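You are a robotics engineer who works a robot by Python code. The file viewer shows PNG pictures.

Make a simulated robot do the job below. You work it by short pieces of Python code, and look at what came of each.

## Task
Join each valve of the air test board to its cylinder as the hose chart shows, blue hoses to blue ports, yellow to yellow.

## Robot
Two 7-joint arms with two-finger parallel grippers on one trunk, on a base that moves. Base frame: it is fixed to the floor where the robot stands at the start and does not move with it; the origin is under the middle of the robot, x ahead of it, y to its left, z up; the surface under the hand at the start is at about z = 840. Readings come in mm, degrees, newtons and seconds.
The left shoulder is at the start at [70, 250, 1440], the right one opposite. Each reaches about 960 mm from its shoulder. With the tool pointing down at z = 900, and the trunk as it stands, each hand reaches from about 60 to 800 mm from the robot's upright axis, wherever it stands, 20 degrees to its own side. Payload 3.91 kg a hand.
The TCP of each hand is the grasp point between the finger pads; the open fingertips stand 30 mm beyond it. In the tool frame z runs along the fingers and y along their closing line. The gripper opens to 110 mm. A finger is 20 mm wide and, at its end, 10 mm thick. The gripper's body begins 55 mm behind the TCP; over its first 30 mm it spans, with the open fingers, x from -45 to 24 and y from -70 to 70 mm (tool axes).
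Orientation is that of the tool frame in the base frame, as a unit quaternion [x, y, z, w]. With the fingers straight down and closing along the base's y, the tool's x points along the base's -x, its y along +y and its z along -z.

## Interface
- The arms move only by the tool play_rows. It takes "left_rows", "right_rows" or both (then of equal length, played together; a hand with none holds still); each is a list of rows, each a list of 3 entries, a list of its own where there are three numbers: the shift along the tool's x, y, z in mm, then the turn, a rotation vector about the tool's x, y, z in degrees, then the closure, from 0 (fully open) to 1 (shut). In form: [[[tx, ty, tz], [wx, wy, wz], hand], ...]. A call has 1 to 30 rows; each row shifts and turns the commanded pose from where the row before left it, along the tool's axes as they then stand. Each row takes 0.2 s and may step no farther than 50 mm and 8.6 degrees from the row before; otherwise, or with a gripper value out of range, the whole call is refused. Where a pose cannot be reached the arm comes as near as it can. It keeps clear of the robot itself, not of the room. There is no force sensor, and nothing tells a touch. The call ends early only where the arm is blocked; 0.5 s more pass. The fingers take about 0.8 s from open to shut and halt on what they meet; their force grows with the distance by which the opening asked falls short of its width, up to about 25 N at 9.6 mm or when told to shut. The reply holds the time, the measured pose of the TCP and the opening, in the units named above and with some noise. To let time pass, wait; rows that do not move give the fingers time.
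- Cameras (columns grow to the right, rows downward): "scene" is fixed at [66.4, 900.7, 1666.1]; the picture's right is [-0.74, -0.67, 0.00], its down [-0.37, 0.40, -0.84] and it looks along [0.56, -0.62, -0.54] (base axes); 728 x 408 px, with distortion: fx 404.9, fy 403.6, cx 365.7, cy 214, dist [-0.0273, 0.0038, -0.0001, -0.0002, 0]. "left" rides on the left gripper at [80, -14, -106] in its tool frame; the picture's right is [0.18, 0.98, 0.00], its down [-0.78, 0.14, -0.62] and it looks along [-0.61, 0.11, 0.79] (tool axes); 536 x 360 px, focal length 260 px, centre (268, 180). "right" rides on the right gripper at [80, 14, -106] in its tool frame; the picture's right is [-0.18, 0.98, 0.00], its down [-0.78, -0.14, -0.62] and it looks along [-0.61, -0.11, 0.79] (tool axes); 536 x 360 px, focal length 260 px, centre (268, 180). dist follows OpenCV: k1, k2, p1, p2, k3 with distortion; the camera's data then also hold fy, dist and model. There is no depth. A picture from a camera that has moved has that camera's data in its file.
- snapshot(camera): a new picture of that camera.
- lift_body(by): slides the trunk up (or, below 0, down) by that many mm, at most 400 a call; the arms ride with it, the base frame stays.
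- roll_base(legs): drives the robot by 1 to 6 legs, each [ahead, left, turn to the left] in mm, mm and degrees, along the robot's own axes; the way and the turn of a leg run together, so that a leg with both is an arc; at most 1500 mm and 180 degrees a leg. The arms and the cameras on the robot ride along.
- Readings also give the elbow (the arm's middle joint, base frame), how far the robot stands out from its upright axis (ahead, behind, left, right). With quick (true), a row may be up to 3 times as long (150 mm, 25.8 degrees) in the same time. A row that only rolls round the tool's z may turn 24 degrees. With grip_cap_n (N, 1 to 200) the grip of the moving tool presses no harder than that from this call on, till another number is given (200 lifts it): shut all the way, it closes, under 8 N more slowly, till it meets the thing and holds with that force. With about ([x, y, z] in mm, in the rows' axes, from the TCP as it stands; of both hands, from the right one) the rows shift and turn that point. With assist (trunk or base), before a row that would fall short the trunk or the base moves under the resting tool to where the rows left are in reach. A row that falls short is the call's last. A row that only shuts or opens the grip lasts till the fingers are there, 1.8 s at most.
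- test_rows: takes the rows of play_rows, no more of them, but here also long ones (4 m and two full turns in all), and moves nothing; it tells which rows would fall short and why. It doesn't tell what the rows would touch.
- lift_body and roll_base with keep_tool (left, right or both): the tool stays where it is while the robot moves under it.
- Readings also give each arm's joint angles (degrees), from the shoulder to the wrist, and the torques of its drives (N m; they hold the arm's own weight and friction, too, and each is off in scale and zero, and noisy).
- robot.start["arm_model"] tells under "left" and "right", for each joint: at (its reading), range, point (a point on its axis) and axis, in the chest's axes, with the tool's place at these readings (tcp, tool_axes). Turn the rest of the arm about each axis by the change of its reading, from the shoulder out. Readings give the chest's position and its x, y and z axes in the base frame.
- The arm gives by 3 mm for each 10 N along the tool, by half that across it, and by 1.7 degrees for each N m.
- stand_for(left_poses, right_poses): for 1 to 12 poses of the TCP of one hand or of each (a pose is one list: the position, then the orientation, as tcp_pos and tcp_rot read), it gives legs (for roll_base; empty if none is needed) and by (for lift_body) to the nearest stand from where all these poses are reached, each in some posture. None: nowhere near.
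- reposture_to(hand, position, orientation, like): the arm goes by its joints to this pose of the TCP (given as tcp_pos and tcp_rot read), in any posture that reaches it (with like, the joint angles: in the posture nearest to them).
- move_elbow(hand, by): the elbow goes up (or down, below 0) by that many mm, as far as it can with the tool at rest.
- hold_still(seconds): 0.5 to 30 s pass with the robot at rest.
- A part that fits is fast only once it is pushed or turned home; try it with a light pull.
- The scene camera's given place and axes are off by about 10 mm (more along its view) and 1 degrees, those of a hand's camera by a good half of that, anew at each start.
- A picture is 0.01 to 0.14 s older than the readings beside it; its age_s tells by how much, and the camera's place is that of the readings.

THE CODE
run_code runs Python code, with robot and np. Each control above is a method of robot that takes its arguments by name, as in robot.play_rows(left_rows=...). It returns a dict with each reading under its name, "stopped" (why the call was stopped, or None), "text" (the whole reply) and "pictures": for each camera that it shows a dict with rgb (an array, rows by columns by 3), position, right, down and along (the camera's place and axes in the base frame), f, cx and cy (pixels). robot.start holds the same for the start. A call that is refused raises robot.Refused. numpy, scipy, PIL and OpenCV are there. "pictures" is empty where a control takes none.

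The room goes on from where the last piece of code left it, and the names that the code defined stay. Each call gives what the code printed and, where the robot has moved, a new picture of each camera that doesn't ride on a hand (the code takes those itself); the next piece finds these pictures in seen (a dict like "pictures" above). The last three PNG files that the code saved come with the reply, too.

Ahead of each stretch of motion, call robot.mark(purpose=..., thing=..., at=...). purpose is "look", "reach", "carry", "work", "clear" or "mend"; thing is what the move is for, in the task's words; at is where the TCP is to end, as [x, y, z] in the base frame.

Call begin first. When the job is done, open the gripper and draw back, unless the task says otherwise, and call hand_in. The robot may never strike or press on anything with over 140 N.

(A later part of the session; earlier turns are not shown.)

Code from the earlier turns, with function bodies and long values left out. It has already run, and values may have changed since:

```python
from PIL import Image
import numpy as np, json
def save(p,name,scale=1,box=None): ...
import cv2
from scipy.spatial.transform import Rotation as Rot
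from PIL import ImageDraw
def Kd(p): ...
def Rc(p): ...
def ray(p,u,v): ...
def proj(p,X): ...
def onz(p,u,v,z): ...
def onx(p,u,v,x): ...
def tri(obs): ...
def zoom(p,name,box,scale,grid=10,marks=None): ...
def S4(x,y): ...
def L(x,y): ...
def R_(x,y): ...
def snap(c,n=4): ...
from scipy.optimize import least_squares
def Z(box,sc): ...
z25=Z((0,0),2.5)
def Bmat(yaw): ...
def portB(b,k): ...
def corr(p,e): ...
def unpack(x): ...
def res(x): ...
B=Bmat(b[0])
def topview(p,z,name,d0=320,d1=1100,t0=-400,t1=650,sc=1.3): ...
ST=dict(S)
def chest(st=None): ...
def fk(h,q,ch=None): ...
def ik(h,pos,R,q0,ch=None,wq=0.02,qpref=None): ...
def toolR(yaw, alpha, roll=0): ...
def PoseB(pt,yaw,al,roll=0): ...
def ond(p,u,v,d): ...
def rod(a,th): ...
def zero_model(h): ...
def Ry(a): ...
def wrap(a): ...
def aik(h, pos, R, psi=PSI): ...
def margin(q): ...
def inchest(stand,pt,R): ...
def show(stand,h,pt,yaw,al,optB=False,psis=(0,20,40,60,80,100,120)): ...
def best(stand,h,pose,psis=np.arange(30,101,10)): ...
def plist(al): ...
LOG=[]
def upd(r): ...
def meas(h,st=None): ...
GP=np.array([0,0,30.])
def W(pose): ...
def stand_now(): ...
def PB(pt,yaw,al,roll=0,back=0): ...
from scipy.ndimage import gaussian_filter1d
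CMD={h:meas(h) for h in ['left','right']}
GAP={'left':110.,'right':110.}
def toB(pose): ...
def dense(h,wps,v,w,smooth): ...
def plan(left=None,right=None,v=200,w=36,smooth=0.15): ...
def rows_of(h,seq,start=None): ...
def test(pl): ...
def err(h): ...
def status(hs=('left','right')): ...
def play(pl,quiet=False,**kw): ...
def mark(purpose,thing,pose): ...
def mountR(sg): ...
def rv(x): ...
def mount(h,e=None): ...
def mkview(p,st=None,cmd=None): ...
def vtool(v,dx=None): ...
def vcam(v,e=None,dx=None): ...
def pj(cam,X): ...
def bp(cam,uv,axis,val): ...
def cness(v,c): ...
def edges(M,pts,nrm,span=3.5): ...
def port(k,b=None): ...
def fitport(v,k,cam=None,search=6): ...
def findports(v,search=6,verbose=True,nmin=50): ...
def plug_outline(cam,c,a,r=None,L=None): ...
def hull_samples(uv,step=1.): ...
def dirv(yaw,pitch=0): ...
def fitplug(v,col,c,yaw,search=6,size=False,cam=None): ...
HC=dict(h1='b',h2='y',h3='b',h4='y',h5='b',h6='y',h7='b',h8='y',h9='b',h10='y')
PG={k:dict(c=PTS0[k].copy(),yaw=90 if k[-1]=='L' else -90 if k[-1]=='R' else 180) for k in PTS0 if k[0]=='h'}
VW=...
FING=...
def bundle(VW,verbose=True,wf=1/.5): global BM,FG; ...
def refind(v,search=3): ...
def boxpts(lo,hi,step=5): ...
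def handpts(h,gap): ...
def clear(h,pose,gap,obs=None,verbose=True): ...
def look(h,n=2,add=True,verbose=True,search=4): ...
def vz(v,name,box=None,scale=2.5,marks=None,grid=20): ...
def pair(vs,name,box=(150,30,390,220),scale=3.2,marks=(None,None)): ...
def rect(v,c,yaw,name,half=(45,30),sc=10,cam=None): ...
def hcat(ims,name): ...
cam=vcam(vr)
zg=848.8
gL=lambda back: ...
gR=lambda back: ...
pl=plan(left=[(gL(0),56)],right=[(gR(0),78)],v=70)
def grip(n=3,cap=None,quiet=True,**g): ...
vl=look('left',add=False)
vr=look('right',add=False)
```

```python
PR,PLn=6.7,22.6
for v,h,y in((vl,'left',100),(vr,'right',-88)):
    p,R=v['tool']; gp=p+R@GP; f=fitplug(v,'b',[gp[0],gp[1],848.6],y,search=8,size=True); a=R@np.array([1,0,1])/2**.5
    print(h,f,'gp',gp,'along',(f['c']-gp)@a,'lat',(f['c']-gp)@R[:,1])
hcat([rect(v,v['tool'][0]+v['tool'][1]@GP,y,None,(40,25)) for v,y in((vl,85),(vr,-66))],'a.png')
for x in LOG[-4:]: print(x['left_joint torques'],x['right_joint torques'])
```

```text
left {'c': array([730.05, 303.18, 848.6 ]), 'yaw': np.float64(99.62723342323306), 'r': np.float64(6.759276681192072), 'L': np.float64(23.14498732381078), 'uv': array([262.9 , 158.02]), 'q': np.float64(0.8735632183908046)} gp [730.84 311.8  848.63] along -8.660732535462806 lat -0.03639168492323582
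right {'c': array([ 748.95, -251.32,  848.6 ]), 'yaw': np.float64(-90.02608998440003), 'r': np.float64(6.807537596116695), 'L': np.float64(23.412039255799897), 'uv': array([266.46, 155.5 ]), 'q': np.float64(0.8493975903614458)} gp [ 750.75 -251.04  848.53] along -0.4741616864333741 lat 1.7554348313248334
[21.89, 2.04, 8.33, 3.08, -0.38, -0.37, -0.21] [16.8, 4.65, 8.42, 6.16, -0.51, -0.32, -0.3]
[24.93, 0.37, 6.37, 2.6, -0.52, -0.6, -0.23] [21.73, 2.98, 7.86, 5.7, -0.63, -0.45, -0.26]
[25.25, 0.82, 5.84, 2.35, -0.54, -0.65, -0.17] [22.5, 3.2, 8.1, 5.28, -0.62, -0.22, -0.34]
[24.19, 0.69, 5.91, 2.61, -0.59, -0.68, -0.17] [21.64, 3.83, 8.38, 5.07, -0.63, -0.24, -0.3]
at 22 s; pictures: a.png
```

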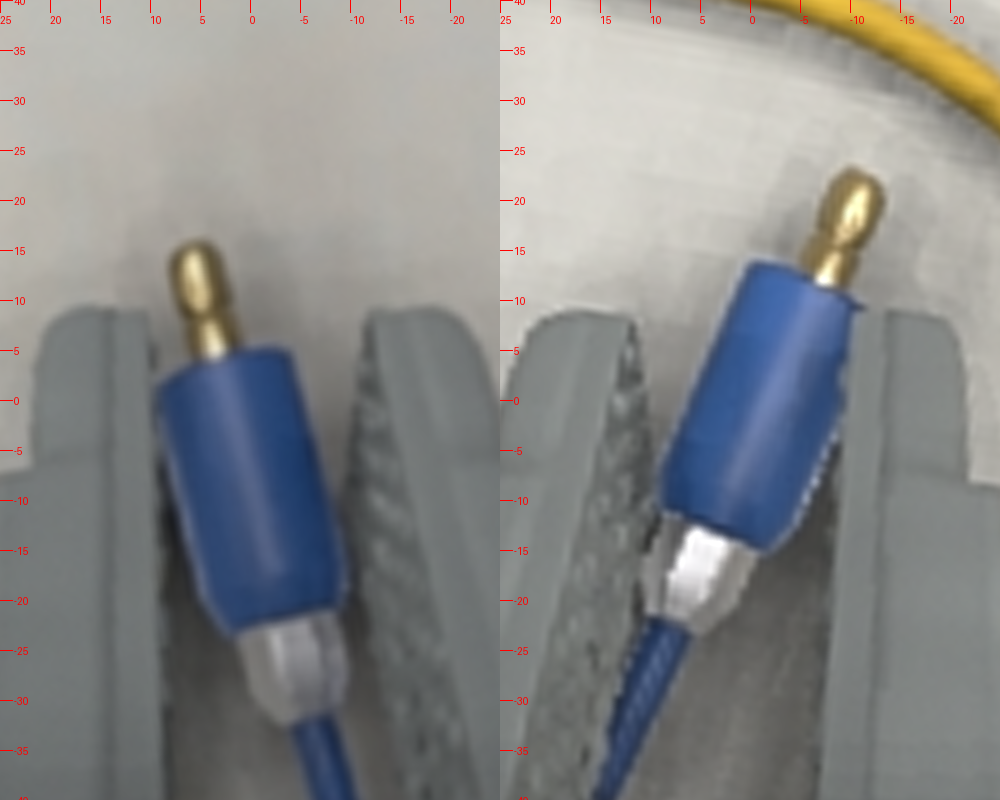

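```python
gl=PB([728.5,304,zg],89,45); gr=PB([748,-252,zg],-72,45)
print(clear('left',gl,19),clear('right',gr,19))
pl=plan(left=[(gl,19)],right=[(gr,20)],v=40,w=15,smooth=.08)
for h in pl: pl[h]+=[(*pl[h][-1][:2],g) for g in(12,0,0)]
play(pl)
vl=look('left',add=False); vr=look('right',add=False); pair([vl,vr],'a.png',box=(190,60,350,240),scale=4.5)
hcat([rect(v,v['tool'][0]+v['tool'][1]@GP,y,None,(40,25)) for v,y in((vl,89),(vr,-72))],'b.png')
```

```text
[(7.3, 'body', 'valves'), (7.3, 'wrist', 'LIFT')] [(10.5, 'body', 'valves'), (16.8, 'body', 'rail')]
left t=23.7 gp [728.5 304.  848.8] err [ 1.2 -0.2 -0.9] [-0.2  0.  -0.1] gap 13.5 q [  57   12  -87   52   34 -100  -44]
right t=23.7 gp [ 748.  -252.   848.8] err [-0.3 -0.8 -0.3] [ 0.   0.1 -0.1] gap 13.7 q [ 46  20 -68  64  11 -95 -64]
V1b:sh[-1.3 -1. ] r12.5 n72;
at 24 s; pictures: scene, a.png, b.png
```

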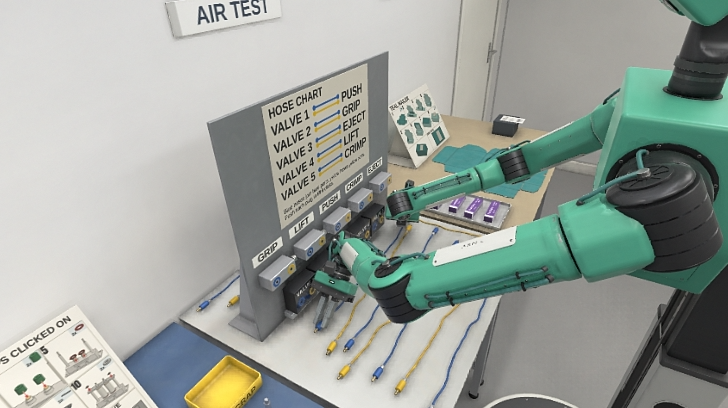

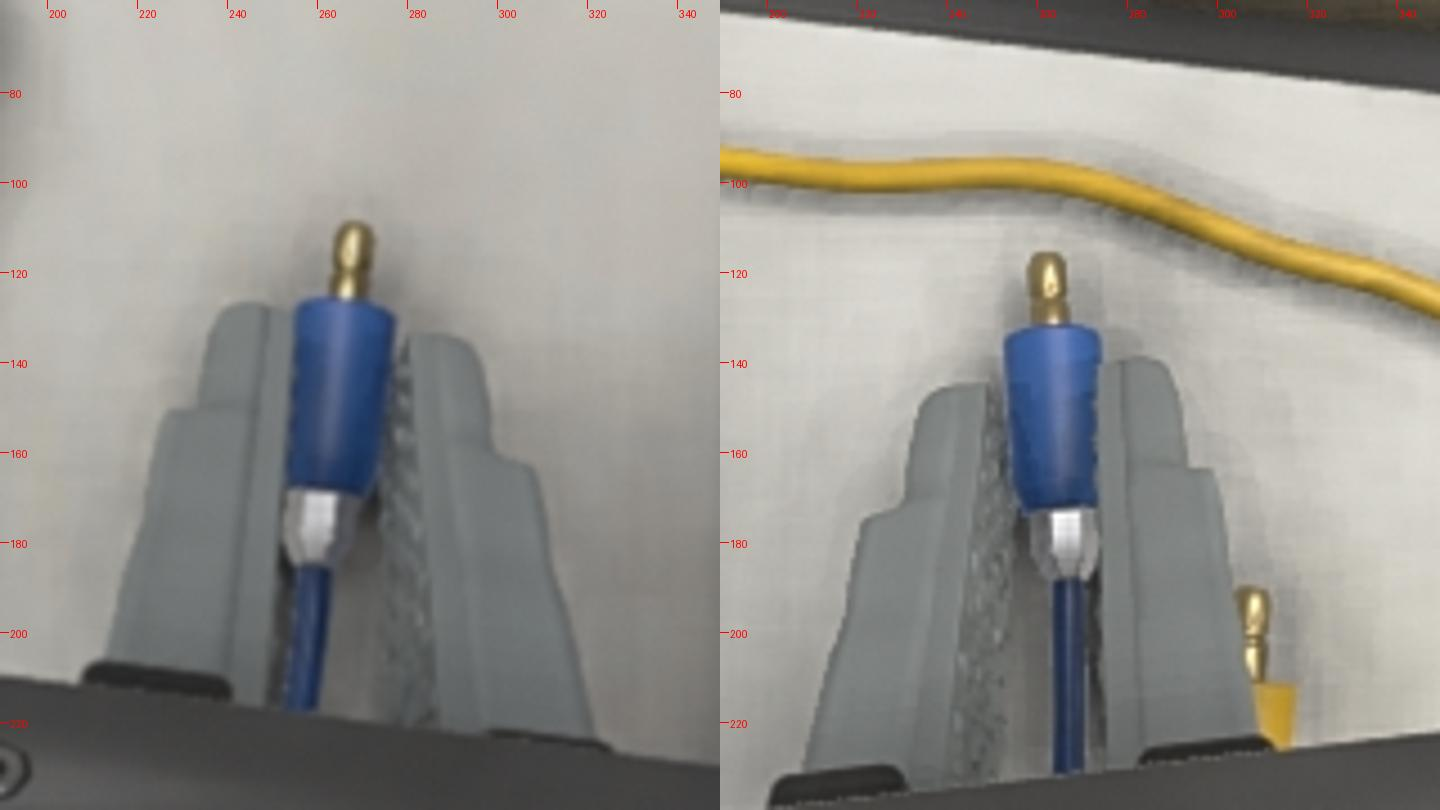

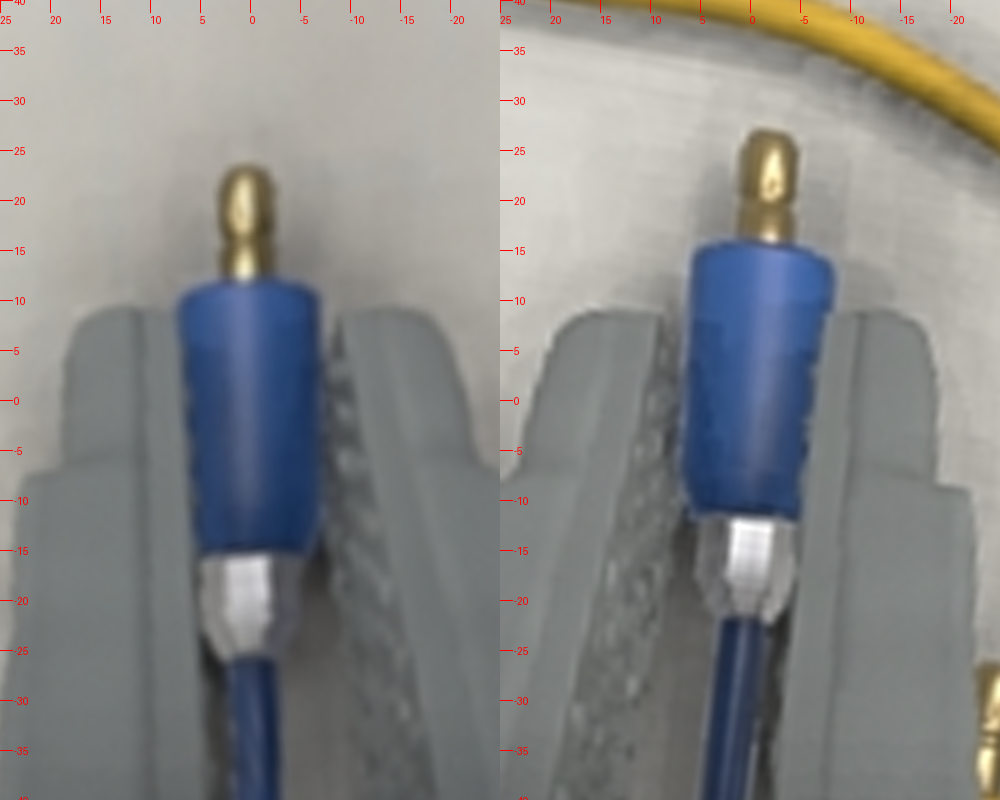

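```python
from scipy.spatial import cKDTree
AL={'left':45.,'right':45.}
def plugframe(al):
    a=np.radians(al); ax=np.array([np.sin(a),0,np.cos(a)]); up=np.array([np.cos(a),0,-np.sin(a)]); return ax,np.cross(up,ax),up
def toolcam(h): mp,mR=mount(h); return (mp,mR,'h')
def hrect(v,al=45,sc=10,a0=-35,a1=55,hw=22):
    ax,lt,up=plugframe(al); ii,jj=np.meshgrid(np.arange(a1,a0,-1/sc),np.arange(hw,-hw,-1/sc),indexing='ij')
    uv=pj(toolcam(v['h']),GP+ii[...,None]*ax+jj[...,None]*lt).astype('f4'); return cv2.remap(v['rgb'].astype('f4'),uv[...,0],uv[...,1],cv2.INTER_CUBIC),ii[:,0],jj[0]
def hshow(v,al=45,marks=(),sc=10,**k):
    im,A_,J=hrect(v,al,sc,**k); im=Image.fromarray(im.clip(0,255).astype('uint8')); d=ImageDraw.Draw(im)
    for i in range(-30,80,5): y=(A_[0]-i)*sc; d.line([0,y,12,y],fill='red'); d.text((14,y-5),str(i),fill='red')
    for j in range(-20,21,5): x=(J[0]-j)*sc; d.line([x,0,x,12],fill='red'); d.text((x,14),str(j),fill='red')
    for a,j in marks: x=(J[0]-j)*sc;y=(A_[0]-a)*sc; d.line([x-7,y,x+7,y],fill='magenta'); d.line([x,y-7,x,y+7],fill='magenta')
    return im
def peak(x,g,lo,hi):
    m=(x>=lo)&(x<=hi); k=np.argmax(np.where(m,g,-1e9)); w=np.clip(g-.5*g[k],0,None)*(np.abs(x-x[k])<1.6); return float((w*x).sum()/w.sum())
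def inhand(v,col,al=45):
    im,A_,J=hrect(v,al); vv=dict(rgb=im); M=cness(vv,col); Y=cness(vv,'y')
    dA=lambda f:gaussian_filter1d(f,3,order=1); band=lambda F,j,w:F[:,np.abs(J-j)<w].mean(1); row=lambda F,a0,a1:F[(A_>a0)&(A_<a1)].mean(0)
    side=(band(M,-4.5,.8)+band(M,4.5,.8))/2; mid=band(M,0,2.5)
    rear=peak(A_,-dA(mid),-24,-5); front=peak(A_,dA(side),rear+23,rear+31)
    g=dA(row(M,front-4,front-1.5)); jf=(peak(J,g,4,11)+peak(J,-g,-11,-4))/2
    g=dA(row(Y,front+6.5,front+9)); jt=(peak(J,g,jf+1,jf+5.5)+peak(J,-g,jf-5.5,jf-1))/2
    g=dA(row(M,rear-13,rear-11)); jh=(peak(J,g,.5,6)+peak(J,-g,-6,-.5))/2
    tip=peak(A_,dA(band(Y,jt,1.2)),front+9,front+16); fer=peak(A_,dA(band(M,jh,1.2)),rear-13,rear-7)
    return dict(tip=tip,front=front,rear=rear,fer=fer,jt=jt,jf=jf,jh=jh,yaw=np.degrees(np.arctan2(jt-jh,front+7.7-rear+12)))
def ihm(m): return [(m['tip'],m['jt']),(m['front'],m['jf']),(m['rear'],0),(m['fer'],m['jh'])]
def fmt(m): return ' '.join(f'{k}={x:.1f}' for k,x in m.items())
H0={h:inhand(v,'b') for h,v in(('left',vl),('right',vr))}; VG={'left':vl,'right':vr}
for h in H0: print(h,fmt(H0[h]))
hcat([hshow(VG[h],marks=ihm(H0[h])) for h in H0],'a.png')
def checkplan(pl,obs=None):
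    for h in pl: print(h,'clear',min((clear(h,toB(x[:2]),max(x[2],14),obs)[0],i) for i,x in enumerate(pl[h])))
    n=len(next(iter(pl.values()))); ds=[]
    for i in range(n):
        X=[]
        for h in('left','right'):
            x=pl[h][i] if h in pl else (*CMD[h],GAP[h]); X.append(x[0]+np.concatenate(list(handpts(h,max(x[2],14)).values()))[::3]@x[1].T)
        ds.append(cKDTree(X[0]).query(X[1])[0].min())
    print('hands apart',round(min(ds)),int(np.argmin(ds)))
    return test(pl)
def pre(k,dist,yaw=0,dt=0,dz=0,al=45): p=port(k); return PB([p[0]-dist,p[1]+dt,p[2]+dz],yaw,al)
pl=plan(left=[(PB([708,298,895],78,45),),(PB([695,325,1020],35,45),),(pre('GRIPb',48),)],right=[(PB([718,-232,895],-62,45),),(PB([690,-60,1010],-28,45),),(PB([700,160,975],3,45),),(pre('V2b',48,yaw=3.5,dt=.2),)])
checkplan(pl)
```

```text
left tip=23.1 front=11.6 rear=-14.9 fer=-25.8 jt=0.3 jf=0.2 jh=-0.2 yaw=0.7
right tip=26.6 front=15.4 rear=-11.2 fer=-21.9 jt=-1.8 jf=-1.2 jh=0.8 yaw=-3.2
left clear ((10.9, 'body', 'valves'), 0)
right clear ((15.4, 'body', 'valves'), 0)
hands apart 61 12
17 rows: every row is in reach
at 24 s; pictures: scene, a.png
```

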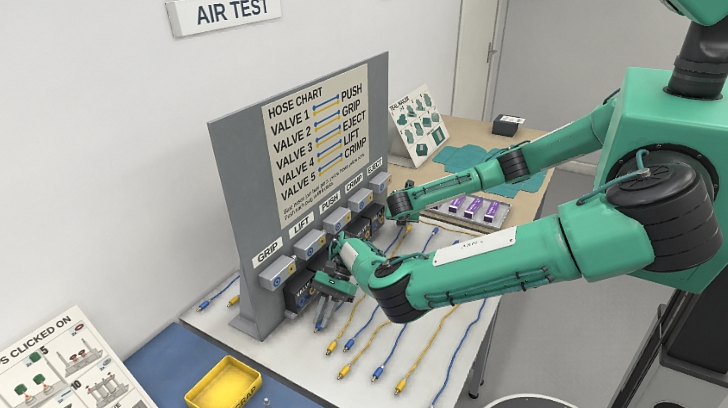

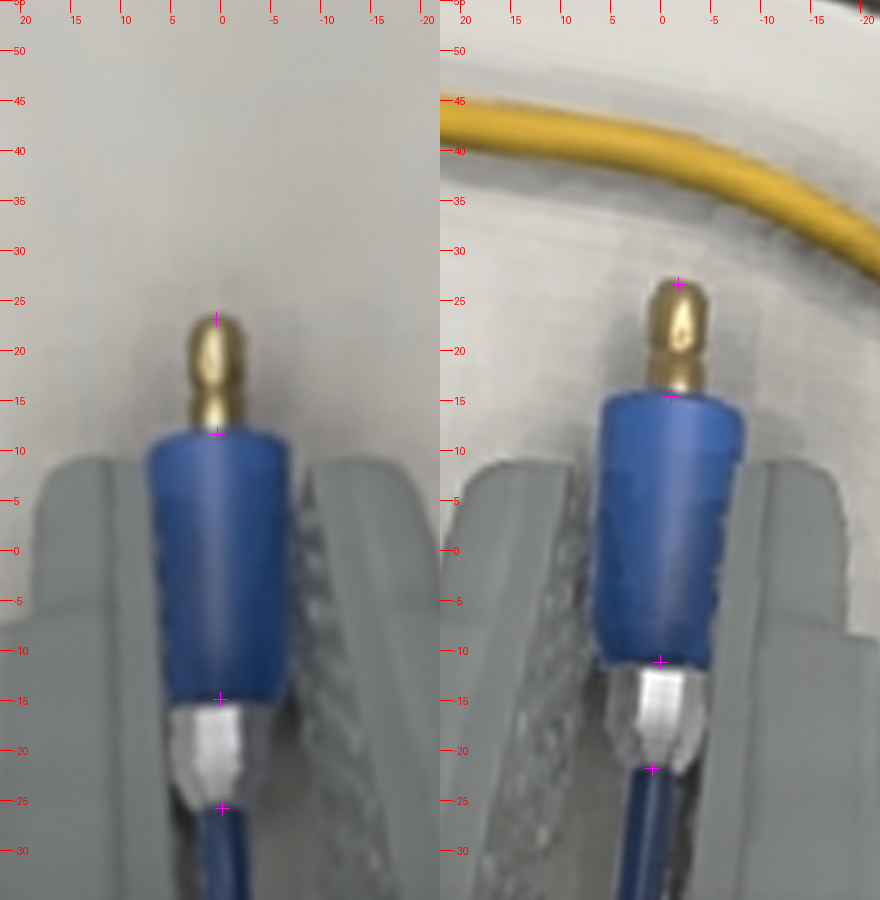

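```python
mark('carry','blue hose to VALVE 2 and GRIP',pre('V2b',48))
play(pl)
vl=look('left'); vr=look('right')
for h,v in(('left',vl),('right',vr)): print(h,fmt(inhand(v,'b')))
vz(vl,'l.png');vz(vr,'r.png')
```

```text
left t=28.3 gp [ 740.3  364.6 1024.3] err [ 2.   0.3 -1.3] [-0.3  0.3 -0.3] gap 13.8 q [  76   57 -101  107   28  -50 -103]
right t=28.3 gp [740.1 196.8 899.3] err [-0.7 -0.9 -3.3] [-0.1  0.   0. ] gap 13.7 q [ 53  -4 -88  66   9 -68 -97]
V3b:sh[-0.9  0.6] r14.0 n58; GRIPb:sh[0.1 1.3] r12.2 n72; GRIPy:sh[-0.   1.3] r12.2 n72; LIFTb:sh[-0.5  1.1] r12.2 n69; 
V1b:sh[-0.6 -1.5] r12.7 n71; V1y:sh[-0.3 -1.7] r12.8 n69; V2b:sh[-0.  -1.8] r12.8 n65; V2y:sh[ 0.4 -2. ] r12.8 n72; V3b:sh[ 0.7 -2.2] r12.8 n72; V3y:sh[ 0.9 -2.3] r12.7 n70; 
left tip=23.3 front=11.6 rear=-15.1 fer=-25.8 jt=0.4 jf=0.1 jh=-0.5 yaw=1.1
right tip=26.2 front=15.3 rear=-11.2 fer=-21.8 jt=-1.6 jf=-1.0 jh=0.7 yaw=-2.9
at 28 s; pictures: scene, l.png, r.png
```

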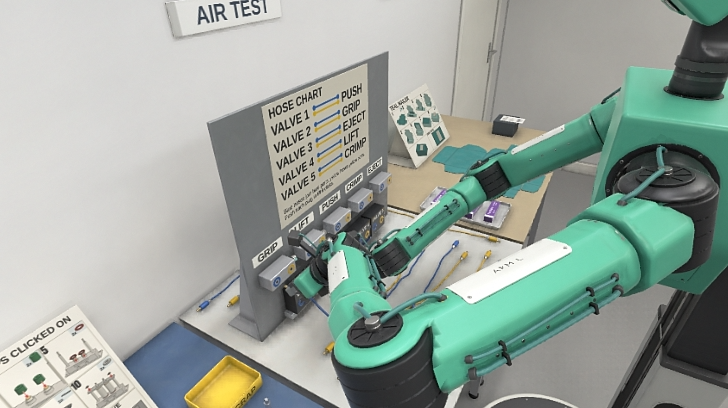

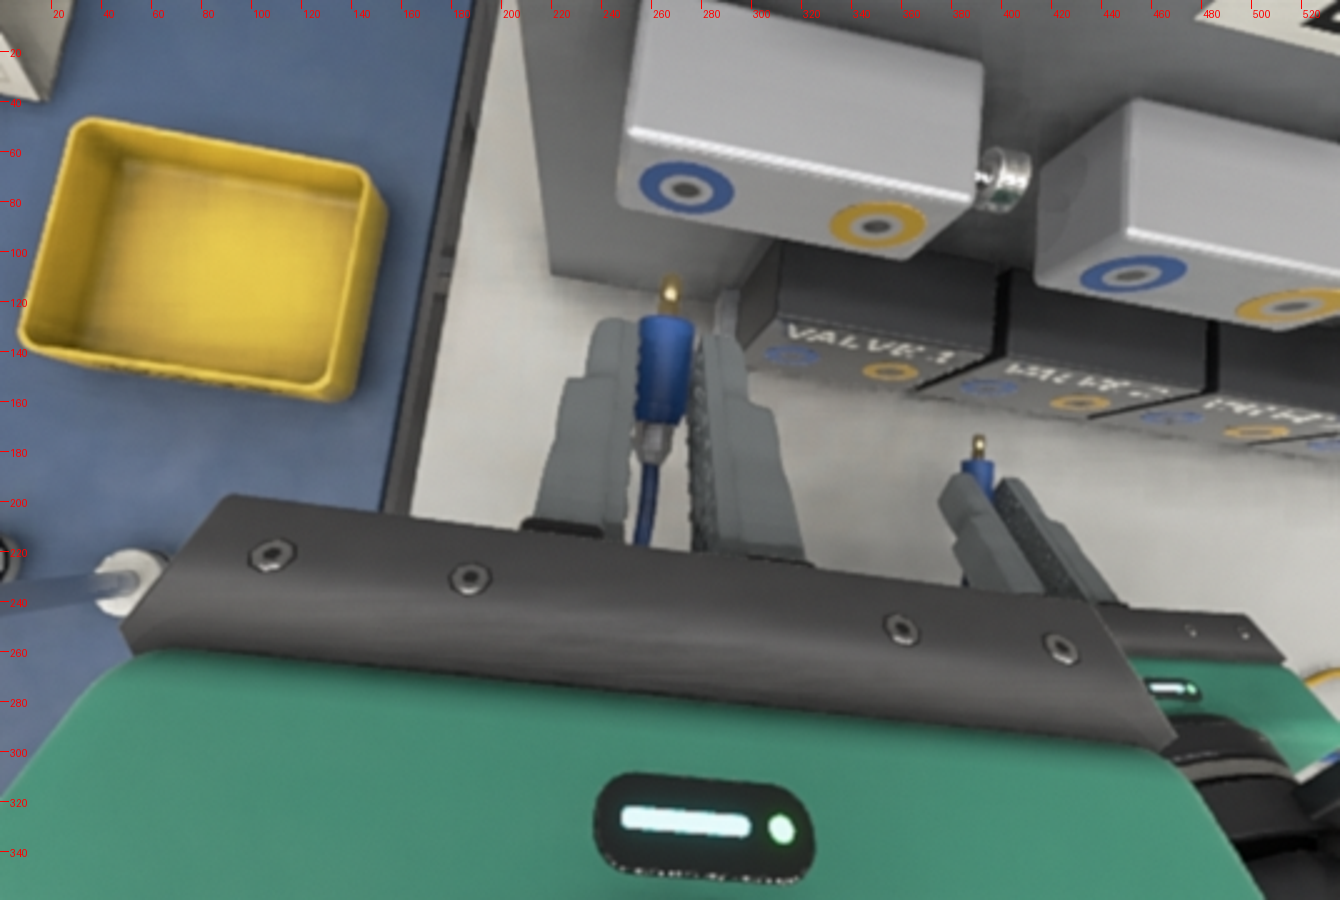

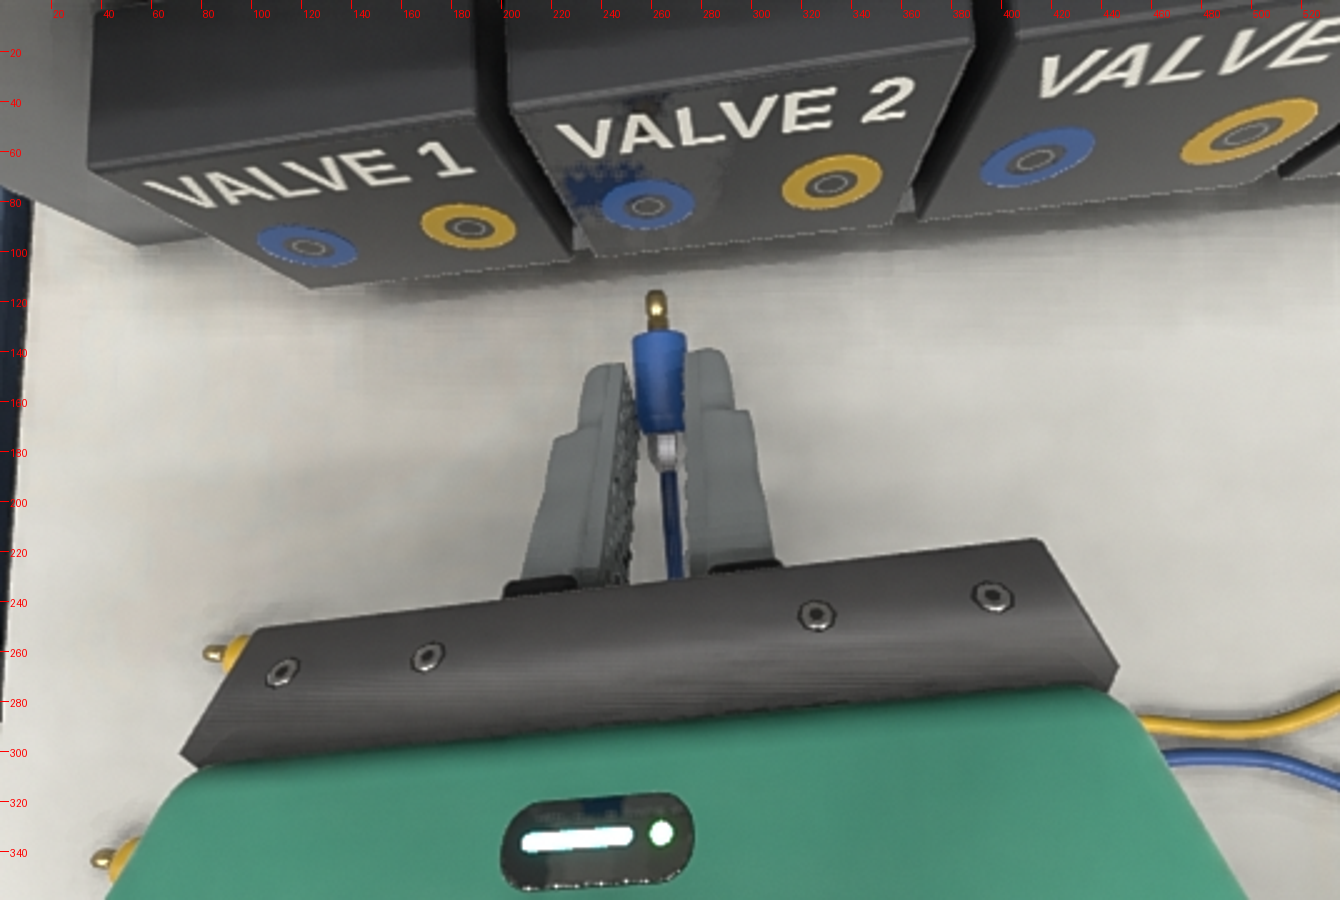

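```python
vl['ports'].pop('V3b',None)
bundle(VW,verbose=2)
def pnp(v,sp=2.,sr=.17,verbose=False):
    ks=list(v['ports']); X=np.array([port(k) for k in ks]); uv=np.array([v['ports'][k] for k in ks])
    f=lambda dx:np.r_[((pj(vcam(v,None,dx),X)-uv)/.2).ravel(),dx/[sp,sp,sp,sr,sr,sr]]
    s=least_squares(f,np.zeros(6),loss='soft_l1',f_scale=1.5); v['dx']=s.x
    if verbose: print('pnp',len(ks),s.x,'res',np.round(s.fun[:-6]*.2,1))
def tip_tool(m,al=45,hz=0):
    ax,lt,up=plugframe(al); return GP+ax*(m['front']-1.8+13.2)+lt*(m['jt']+np.radians(m['yaw'])*2)+up*hz
for h,v,k in(('left',vl,'GRIPb'),('right',vr,'V2b')):
    m=inhand(v,'b'); print(h,fmt(m))
    for mode in(0,1):
        if mode: d0=v['dx'].copy(); pnp(v,verbose=True)
        p,R=vtool(v); print('  tip-port',p+R@tip_tool(m)-port(k),'tool-cmd',p-v['cmd'][0],np.degrees(Rot.from_matrix(R@v['cmd'][1].T).as_rotvec()))
def faceview(v,k,half=18,sc=16):
    c=port(k); zz,tt=np.meshgrid(np.arange(half,-half,-1/sc),np.arange(half,-half,-1/sc),indexing='ij')
    uv=pj(vcam(v),c+np.stack([0*tt,tt,zz],-1)).astype('f4'); im=Image.fromarray(cv2.remap(v['rgb'].astype('f4'),uv[...,0],uv[...,1],cv2.INTER_CUBIC).clip(0,255).astype('uint8')); d=ImageDraw.Draw(im)
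    for r_ in(3,12): d.ellipse([(half-r_)*sc,(half-r_)*sc,(half+r_)*sc,(half+r_)*sc],outline='red')
    return im
hcat([faceview(vl,'GRIPb'),faceview(vr,'V2y')],'a.png')
```

```text
cost 51.12480986662098 438
BM [  -0.1   787.9    74.55  899.42   98.02   48.04  787.74   82.6  1024.41  127.97   52.01  841.9 ]
sd [0.06 0.44 0.28 1.07 0.09 0.09 0.44 0.28 1.04 0.11 0.11 1.06]
scene [ 2.87  1.2   9.29  0.08 -0.24  1.28] sd [2.29 2.01 1.68 0.09 0.11 0.1 ]
left [ 0.66  2.07 -5.3   0.08  0.21 -0.12] sd [0.28 0.41 0.99 0.09 0.08 0.08]
right [  3.16  -3.69 -13.07   0.12  -0.05  -0.26] sd [0.27 0.43 0.98 0.09 0.07 0.07]
FG [-0.24  0.76 -0.36]
scene 66 rms 0.66 [0. 0. 0. 0. 0. 0.]
left 46 rms 0.61 [ 0.05  0.28 -0.08  0.09 -0.02 -0.02]
right 52 rms 0.28 [-0.23 -0.06  0.01 -0.    0.02 -0.02]
left 30 rms 0.42 [ 0.16  0.27 -0.16  0.06 -0.02  0.09]
right 56 rms 0.34 [-0.18 -0.24  0.15 -0.02 -0.05  0.01]
right 24 rms 0.36 [ 0.32  0.7  -0.22 -0.02 -0.01  0.02]
right 24 rms 0.32 [ 0.61 -0.37  0.09 -0.   -0.07 -0.04]
left 32 rms 0.34 [-0.15 -0.23 -0.18  0.09  0.07  0.06]
left 16 rms 0.43 [ 0.16 -0.52  0.26 -0.02  0.04  0.03]
right 12 rms 0.42 [-0.57 -0.04  0.24 -0.01  0.04  0.03]
left 12 rms 0.38 [ 0.54  0.12  0.41 -0.02 -0.02  0.  ]
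right 18 rms 0.45 [-0.82  0.17 -0.58 -0.01  0.03 -0.04]
[-1.1  0.2 -0.3 -0.1  0.7  0.3  0.8  0.4 -0.2 -2.6  1.4 -0.7 -1.3  1.7 -0.2 -0. ]
left tip=23.3 front=11.6 rear=-15.1 fer=-25.8 jt=0.5 jf=0.1 jh=-0.4 yaw=1.1
  tip-port [-23.14   0.58  -0.62] tool-cmd [ 1.8   0.22 -0.45] [-0.2   0.07 -0.17]
pnp 3 [ 0.56  0.14  0.45 -0.03 -0.01 -0.01] res [ 0.   0.  -0.1 -0.1  0.   0. ]
  tip-port [-23.14   0.59  -0.59] tool-cmd [ 1.81  0.24 -0.4 ] [-0.2   0.09 -0.18]
right tip=26.2 front=15.2 rear=-11.3 fer=-21.9 jt=-1.6 jf=-1.0 jh=0.7 yaw=-2.9
  tip-port [-22.73  -0.17  -2.81] tool-cmd [-1.43 -0.27 -2.65] [-0.04 -0.01 -0.05]
pnp 6 [-0.82  0.19 -0.62 -0.03  0.01 -0.05] res [-0.  -0.   0.  -0.   0.1  0.  -0.1  0.  -0.   0.1  0.  -0.1]
  tip-port [-22.73  -0.15  -2.83] tool-cmd [-1.44 -0.25 -2.7 ] [-0.05 -0.03 -0.06]
at 28 s; pictures: a.png
```

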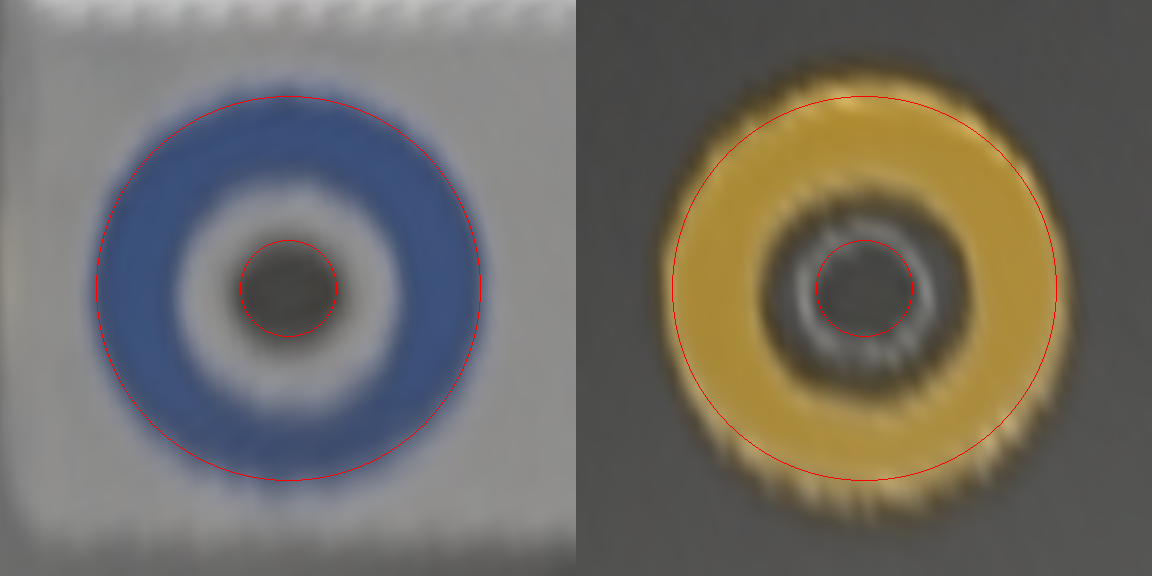

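```python
def cmdB(h): return toB(CMD[h])
def shifted(h,d): p,R=cmdB(h); return (p+np.array(d,float),R)
def offs(h,v,k,m=None,hz=0):
    pnp(v); m=m or inhand(v,k[-1],AL[h]); p,R=vtool(v); o=p+R@tip_tool(m,AL[h],hz)-port(k)
    print(h,k,'n',len(v['ports']),'tip-port',np.round(o,1),'tool-cmd',np.round(p-v['cmd'][0],1),'|',fmt(m)); return o,m
oL,mL=offs('left',vl,'GRIPb'); oR,mR_=offs('right',vr,'V2b')
mark('work','blue plugs into VALVE 2 and GRIP',pre('V2b',13))
play(plan(left=[(shifted('left',[-3,0,0]-oL),)],right=[(shifted('right',[-3,0,0]-oR),)],v=40,smooth=.1))
vl=look('left',add=False); vr=look('right',add=False)
oL,_=offs('left',vl,'GRIPb',mL); oR,_=offs('right',vr,'V2b',mR_)
hcat([hshow(vl),hshow(vr)],'a.png')
```

```text
left GRIPb n 3 tip-port [-23.1   0.6  -0.6] tool-cmd [ 1.8  0.2 -0.4] | tip=23.3 front=11.6 rear=-15.1 fer=-25.8 jt=0.5 jf=0.1 jh=-0.4 yaw=1.1
right V2b n 6 tip-port [-22.7  -0.2  -2.8] tool-cmd [-1.4 -0.3 -2.7] | tip=26.2 front=15.2 rear=-11.3 fer=-21.9 jt=-1.6 jf=-1.0 jh=0.7 yaw=-2.9
left t=29.7 gp [ 760.5  364.  1024.9] err [ 0.6  0.1 -0.5] [-0.3  0.3 -0.3] gap 13.8 q [  76   55 -100  103   30  -49 -105]
right t=29.7 gp [759.9 197.  902.1] err [-1.4 -0.7 -0.9] [-0.1  0.   0. ] gap 13.7 q [ 54  -4 -87  62  10 -65 -99]
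GRIPb:sh[-0.8 -0.7] r12.3 n72; GRIPy:sh[-0.4 -0.5] r12.3 n64; LIFTb:sh[-0.2 -0.6] r12.4 n61; 
V1b:sh[0.8 0.6] r12.5 n61; V1y:sh[0.8 0.6] r12.6 n68; V2b:sh[0.8 0.3] r12.6 n65; V2y:sh[0.7 0.4] r12.6 n72; V3b:sh[0.7 0.3] r12.6 n70; V3y:sh[0.4 0.2] r12.6 n64; 
left GRIPb n 3 tip-port [-4.3 -0.4 -0.2] tool-cmd [ 0.5 -0.1 -0.6] | tip=23.3 front=11.6 rear=-15.1 fer=-25.8 jt=0.5 jf=0.1 jh=-0.4 yaw=1.1
right V2b n 6 tip-port [-1.9 -0.1  2.3] tool-cmd [-0.3 -0.3 -0.4] | tip=26.2 front=15.2 rear=-11.3 fer=-21.9 jt=-1.6 jf=-1.0 jh=0.7 yaw=-2.9
at 30 s; pictures: scene, a.png
```

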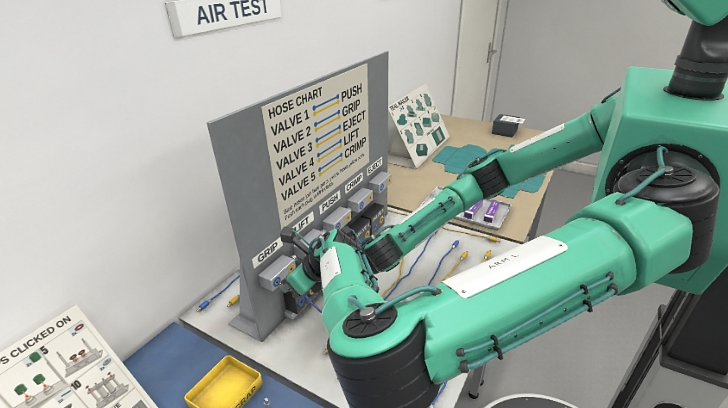

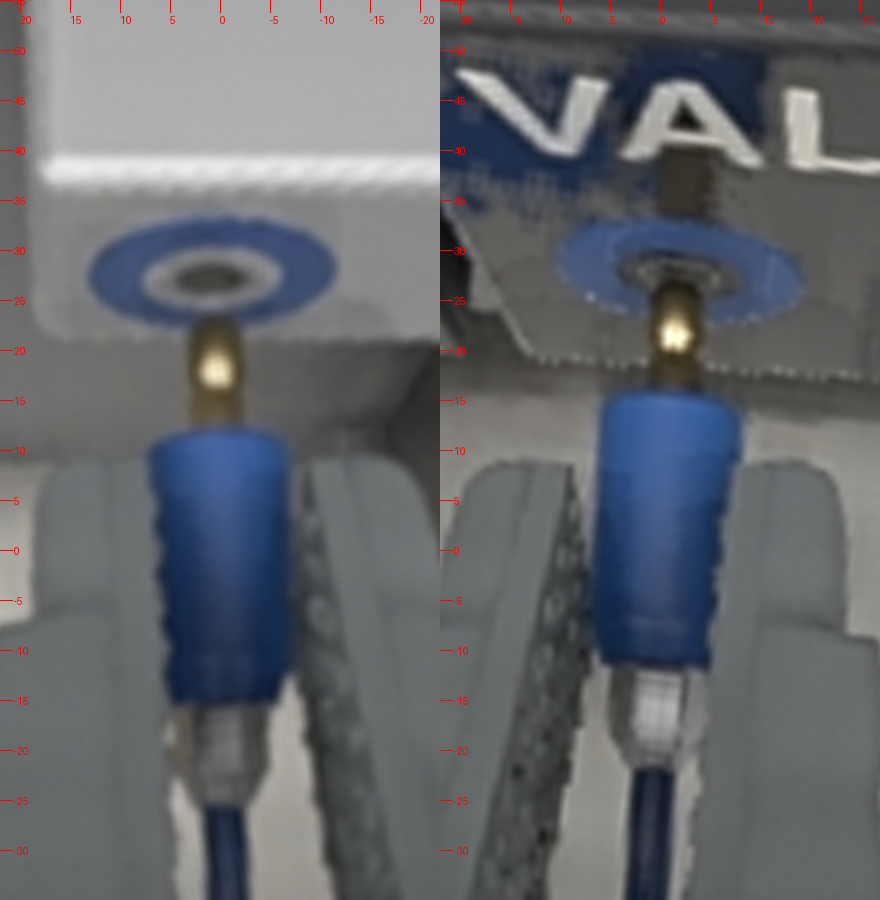

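```python
play(plan(left=[(shifted('left',[-2,0,0]-oL),None,15),(shifted('left',[4,0,0]-oL),None,12)],right=[(shifted('right',[-1.9,0,0]-oR),None,8),(shifted('right',[4,0,0]-oR),None,12)],smooth=.08))
vl=look('left',add=False); vr=look('right',add=False)
oL,_=offs('left',vl,'GRIPb',mL); oR,_=offs('right',vr,'V2b',mR_)
for v in(vl,vr): print(fmt(inhand(v,'b')))
for x in LOG[-3:]: print(x['left_joint torques'],x['right_joint torques'])
hcat([hshow(vl),hshow(vr)],'a.png')
```

```text
left t=31.3 gp [ 768.8  364.4 1025.1] err [-1.4 -0.2 -0.5] [-0.3 -0.  -0.2] gap 13.8 q [  76   55 -100  102   31  -48 -105]
right t=31.3 gp [765.8 197.1 899.8] err [-0.8  0.1 -1.3] [-0.1  0.   0. ] gap 13.7 q [  55   -5  -87   60   10  -64 -100]
GRIPb:sh[ 0.2 -0.5] r12.4 n60; GRIPy:sh[ 0.2 -0.3] r12.3 n61; LIFTb:sh[ 0.2 -0.5] r12.3 n53; 
V1b:sh[-0.8 -1. ] r12.7 n60; V1y:sh[-0.8 -1. ] r12.7 n63; V2b:sh[-0.9 -1.3] r12.6 n61; V2y:sh[-1.1 -1.3] r12.7 n62; V3b:sh[-1.  -1.4] r12.7 n60; V3y:sh[-0.3 -1.7] r12.9 n56; 
left GRIPb n 3 tip-port [2.6 0.3 0.6] tool-cmd [-0.9  0.2 -0.1] | tip=23.3 front=11.6 rear=-15.1 fer=-25.8 jt=0.5 jf=0.1 jh=-0.4 yaw=1.1
right V2b n 6 tip-port [ 3.2 -0.6 -0.9] tool-cmd [-1.1 -1.  -1.2] | tip=26.2 front=15.2 rear=-11.3 fer=-21.9 jt=-1.6 jf=-1.0 jh=0.7 yaw=-2.9
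tip=22.4 front=11.6 rear=-15.3 fer=-25.9 jt=0.0 jf=-0.1 jh=-0.3 yaw=0.4
tip=25.3 front=15.1 rear=-11.9 fer=-22.2 jt=-0.8 jf=-0.6 jh=0.2 yaw=-1.3
[18.37, 3.62, 9.37, 1.6, -0.69, 0.09, -0.18] [21.92, -5.02, 8.71, 5.2, -0.71, 0.07, -0.35]
[19.23, 3.0, 9.25, 0.86, -0.67, 0.06, -0.18] [22.21, -4.27, 8.4, 5.26, -0.66, 0.07, -0.32]
[19.24, 3.56, 8.83, 0.54, -0.61, 0.07, -0.19] [24.09, -4.62, 8.14, 4.74, -0.99, 0.19, -0.22]
at 31 s; pictures: scene, a.png
```

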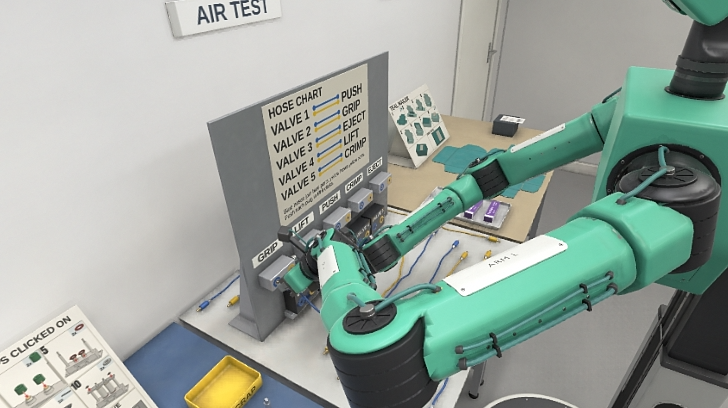

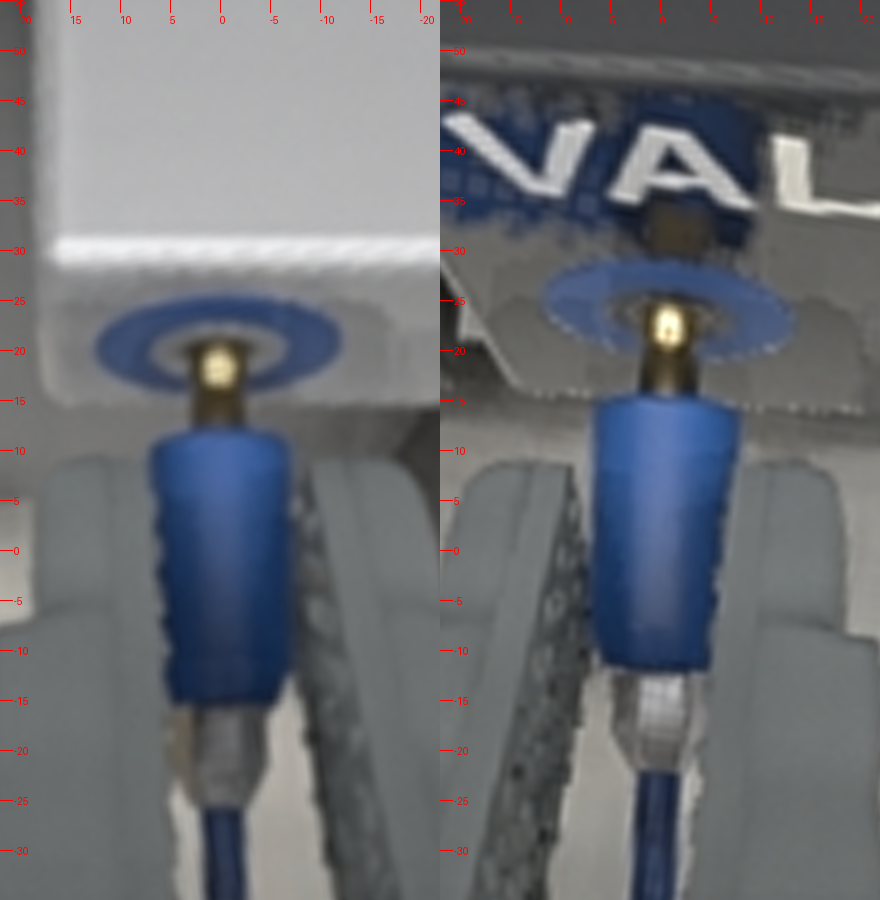

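```python
play(plan(left=[(shifted('left',[15.2-oL[0],-.2,-.4]),None,14)],right=[(shifted('right',[15.2-oR[0],.5,.7]),None,14)],smooth=.08))
vl=look('left',add=False); vr=look('right',add=False)
oL,_=offs('left',vl,'GRIPb',mL); oR,_=offs('right',vr,'V2b',mR_)
for v in(vl,vr): print(fmt(inhand(v,'b')))
for x in LOG[-2:]: print(x['left_joint torques'],x['right_joint torques'])
hcat([hshow(vl),hshow(vr)],'a.png')
```

```text
left t=32.9 gp [ 781.4  364.2 1024.7] err [-4.8 -0.1  0.4] [ 0.   0.5 -0.2] gap 13.8 q [  77   53 -100  100   33  -48 -107]
right t=32.9 gp [777.7 197.6 900.5] err [-6.4 -0.2 -0.2] [-0.3  0.8 -0.4] gap 13.7 q [  55   -6  -86   58   12  -63 -101]
GRIPb:sh[ 0.2 -3.7] r12.3 n53; LIFTb:sh[-0.3 -3.3] r12.5 n52; 
V1y:sh[-1. -4.] r12.8 n50; V2y:sh[-1.  -4.4] r12.7 n56; V3y:sh[ 0.4 -5.1] r13.4 n53; 
left GRIPb n 2 tip-port [10.3  0.5  0.5] tool-cmd [-5.8  0.4  0.4] | tip=23.3 front=11.6 rear=-15.1 fer=-25.8 jt=0.5 jf=0.1 jh=-0.4 yaw=1.1
right V2b n 3 tip-port [ 9.1 -0.4 -0.6] tool-cmd [-6.9 -1.1 -1.2] | tip=26.2 front=15.2 rear=-11.3 fer=-21.9 jt=-1.6 jf=-1.0 jh=0.7 yaw=-2.9
tip=26.9 front=11.4 rear=-15.5 fer=-25.9 jt=0.0 jf=-0.1 jh=-0.2 yaw=0.3
tip=29.9 front=15.2 rear=-12.0 fer=-22.4 jt=-0.8 jf=-0.6 jh=0.3 yaw=-1.3
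[19.24, 3.56, 8.83, 0.54, -0.61, 0.07, -0.19] [24.09, -4.62, 8.14, 4.74, -0.99, 0.19, -0.22]
[21.32, 1.3, 11.02, -1.44, -1.44, 0.63, -0.17] [30.28, -2.99, 10.68, 2.49, -2.8, 1.12, -0.38]
at 33 s; pictures: scene, a.png
```

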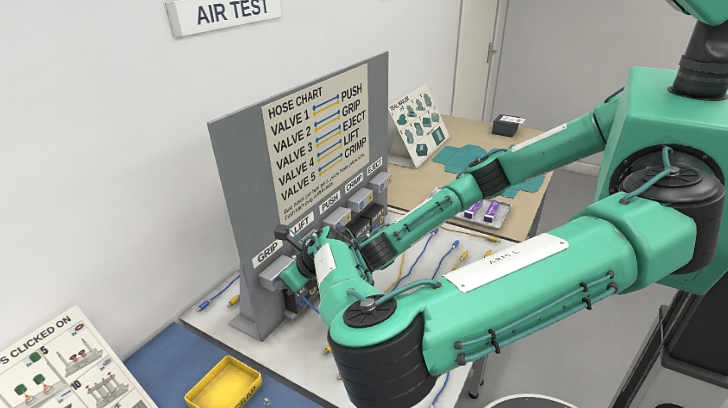

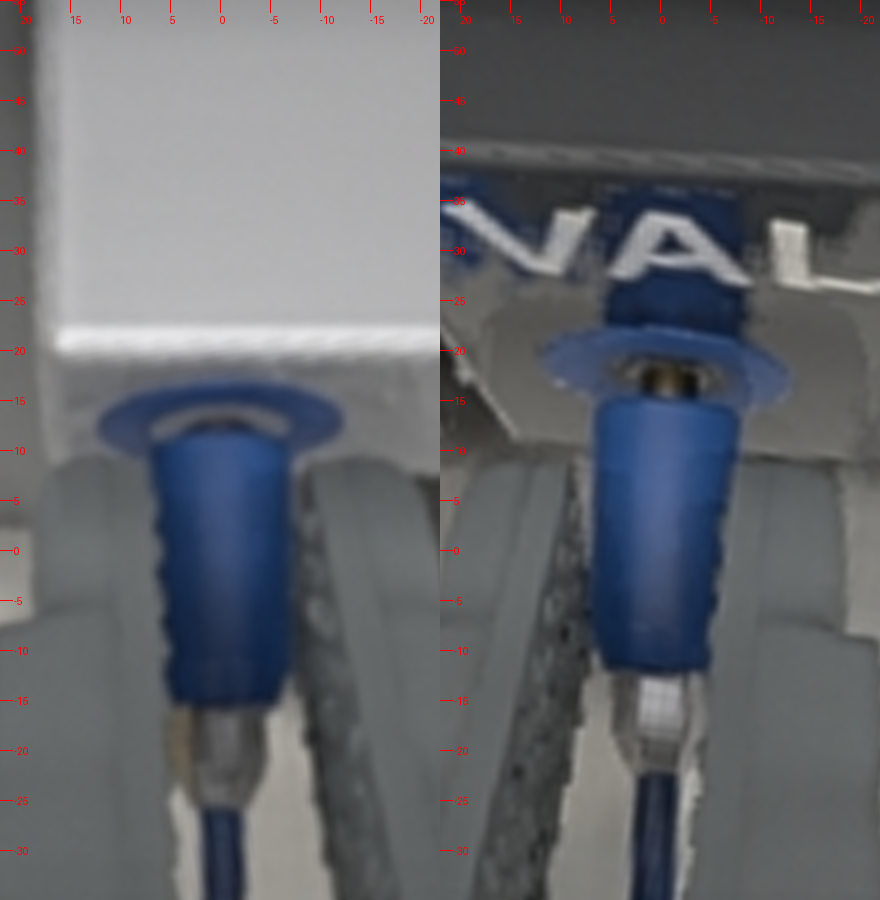

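```python
def jac(h,q):
    p0,R0,_=fk(h,q); g0=p0+R0@GP; J=[]
    for i in range(7):
        q2=np.array(q,float); q2[i]+=.01; p,R,_=fk(h,q2); J.append(B.T@((p+R@GP)-g0)/np.radians(.01)/1000)
    return np.array(J)
def force(h,base,st=None):
    st=st or ST; J=jac(h,st[h+'_joint angles']); dt=np.array(st[h+'_joint torques'])-np.array(base[h+'_joint torques']); w=1/np.array([1.5,1,.7,.5,.1,.08,.08])
    return np.linalg.lstsq(J*w[:,None],dt*w,rcond=None)[0]
BASE=LOG[-3]
for h in('left','right'): print(h,force(h,BASE,LOG[-2]),force(h,BASE))
def look2(h,nmin=36):
    v=mkview(snap(h,2),ST,CMD[h]); findports(v,search=6,verbose=False,nmin=nmin); return v
play(plan(left=[(shifted('left',[4,0,0]),None,10)],right=[(shifted('right',[4,.3,0]),None,10)],smooth=.08))
vl=look2('left'); vr=look2('right')
oL,_=offs('left',vl,'GRIPb',mL); oR,_=offs('right',vr,'V2b',mR_)
for v in(vl,vr): print(fmt(inhand(v,'b')),force(v['h'],BASE))
hcat([hshow(vl),hshow(vr)],'a.png')
```

```text
left [ 0.81 -0.06 -1.18] [10.16 -1.12 -2.56]
right [2.18 0.44 0.18] [15.64  3.55  0.35]
left t=33.8 gp [ 785.4  364.2 1024.7] err [-6.6  0.2 -0.5] [0.1 0.6 0.1] gap 13.8 q [  77   53 -100   99   33  -48 -107]
right t=33.8 gp [781.7 197.9 900.5] err [-7.5 -1.3  0.2] [-0.5  0.7 -0.4] gap 13.7 q [  55   -6  -86   57   12  -63 -101]
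left GRIPb n 5 tip-port [12.7  0.2 -0.5] tool-cmd [-7.3 -0.2 -0.4] | tip=23.3 front=11.6 rear=-15.1 fer=-25.8 jt=0.5 jf=0.1 jh=-0.4 yaw=1.1
right V2b n 6 tip-port [12.9 -0.1 -0.4] tool-cmd [-7.2 -1.2 -1. ] | tip=26.2 front=15.2 rear=-11.3 fer=-21.9 jt=-1.6 jf=-1.0 jh=0.7 yaw=-2.9
tip=27.0 front=14.3 rear=-15.5 fer=-25.9 jt=-1.0 jf=0.1 jh=-0.2 yaw=-0.9 [17.9  -3.7  -5.17]
tip=28.5 front=18.1 rear=-12.1 fer=-22.5 jt=1.5 jf=1.2 jh=0.5 yaw=1.2 [15.17  6.59 -1.49]
at 34 s; pictures: scene, a.png
```

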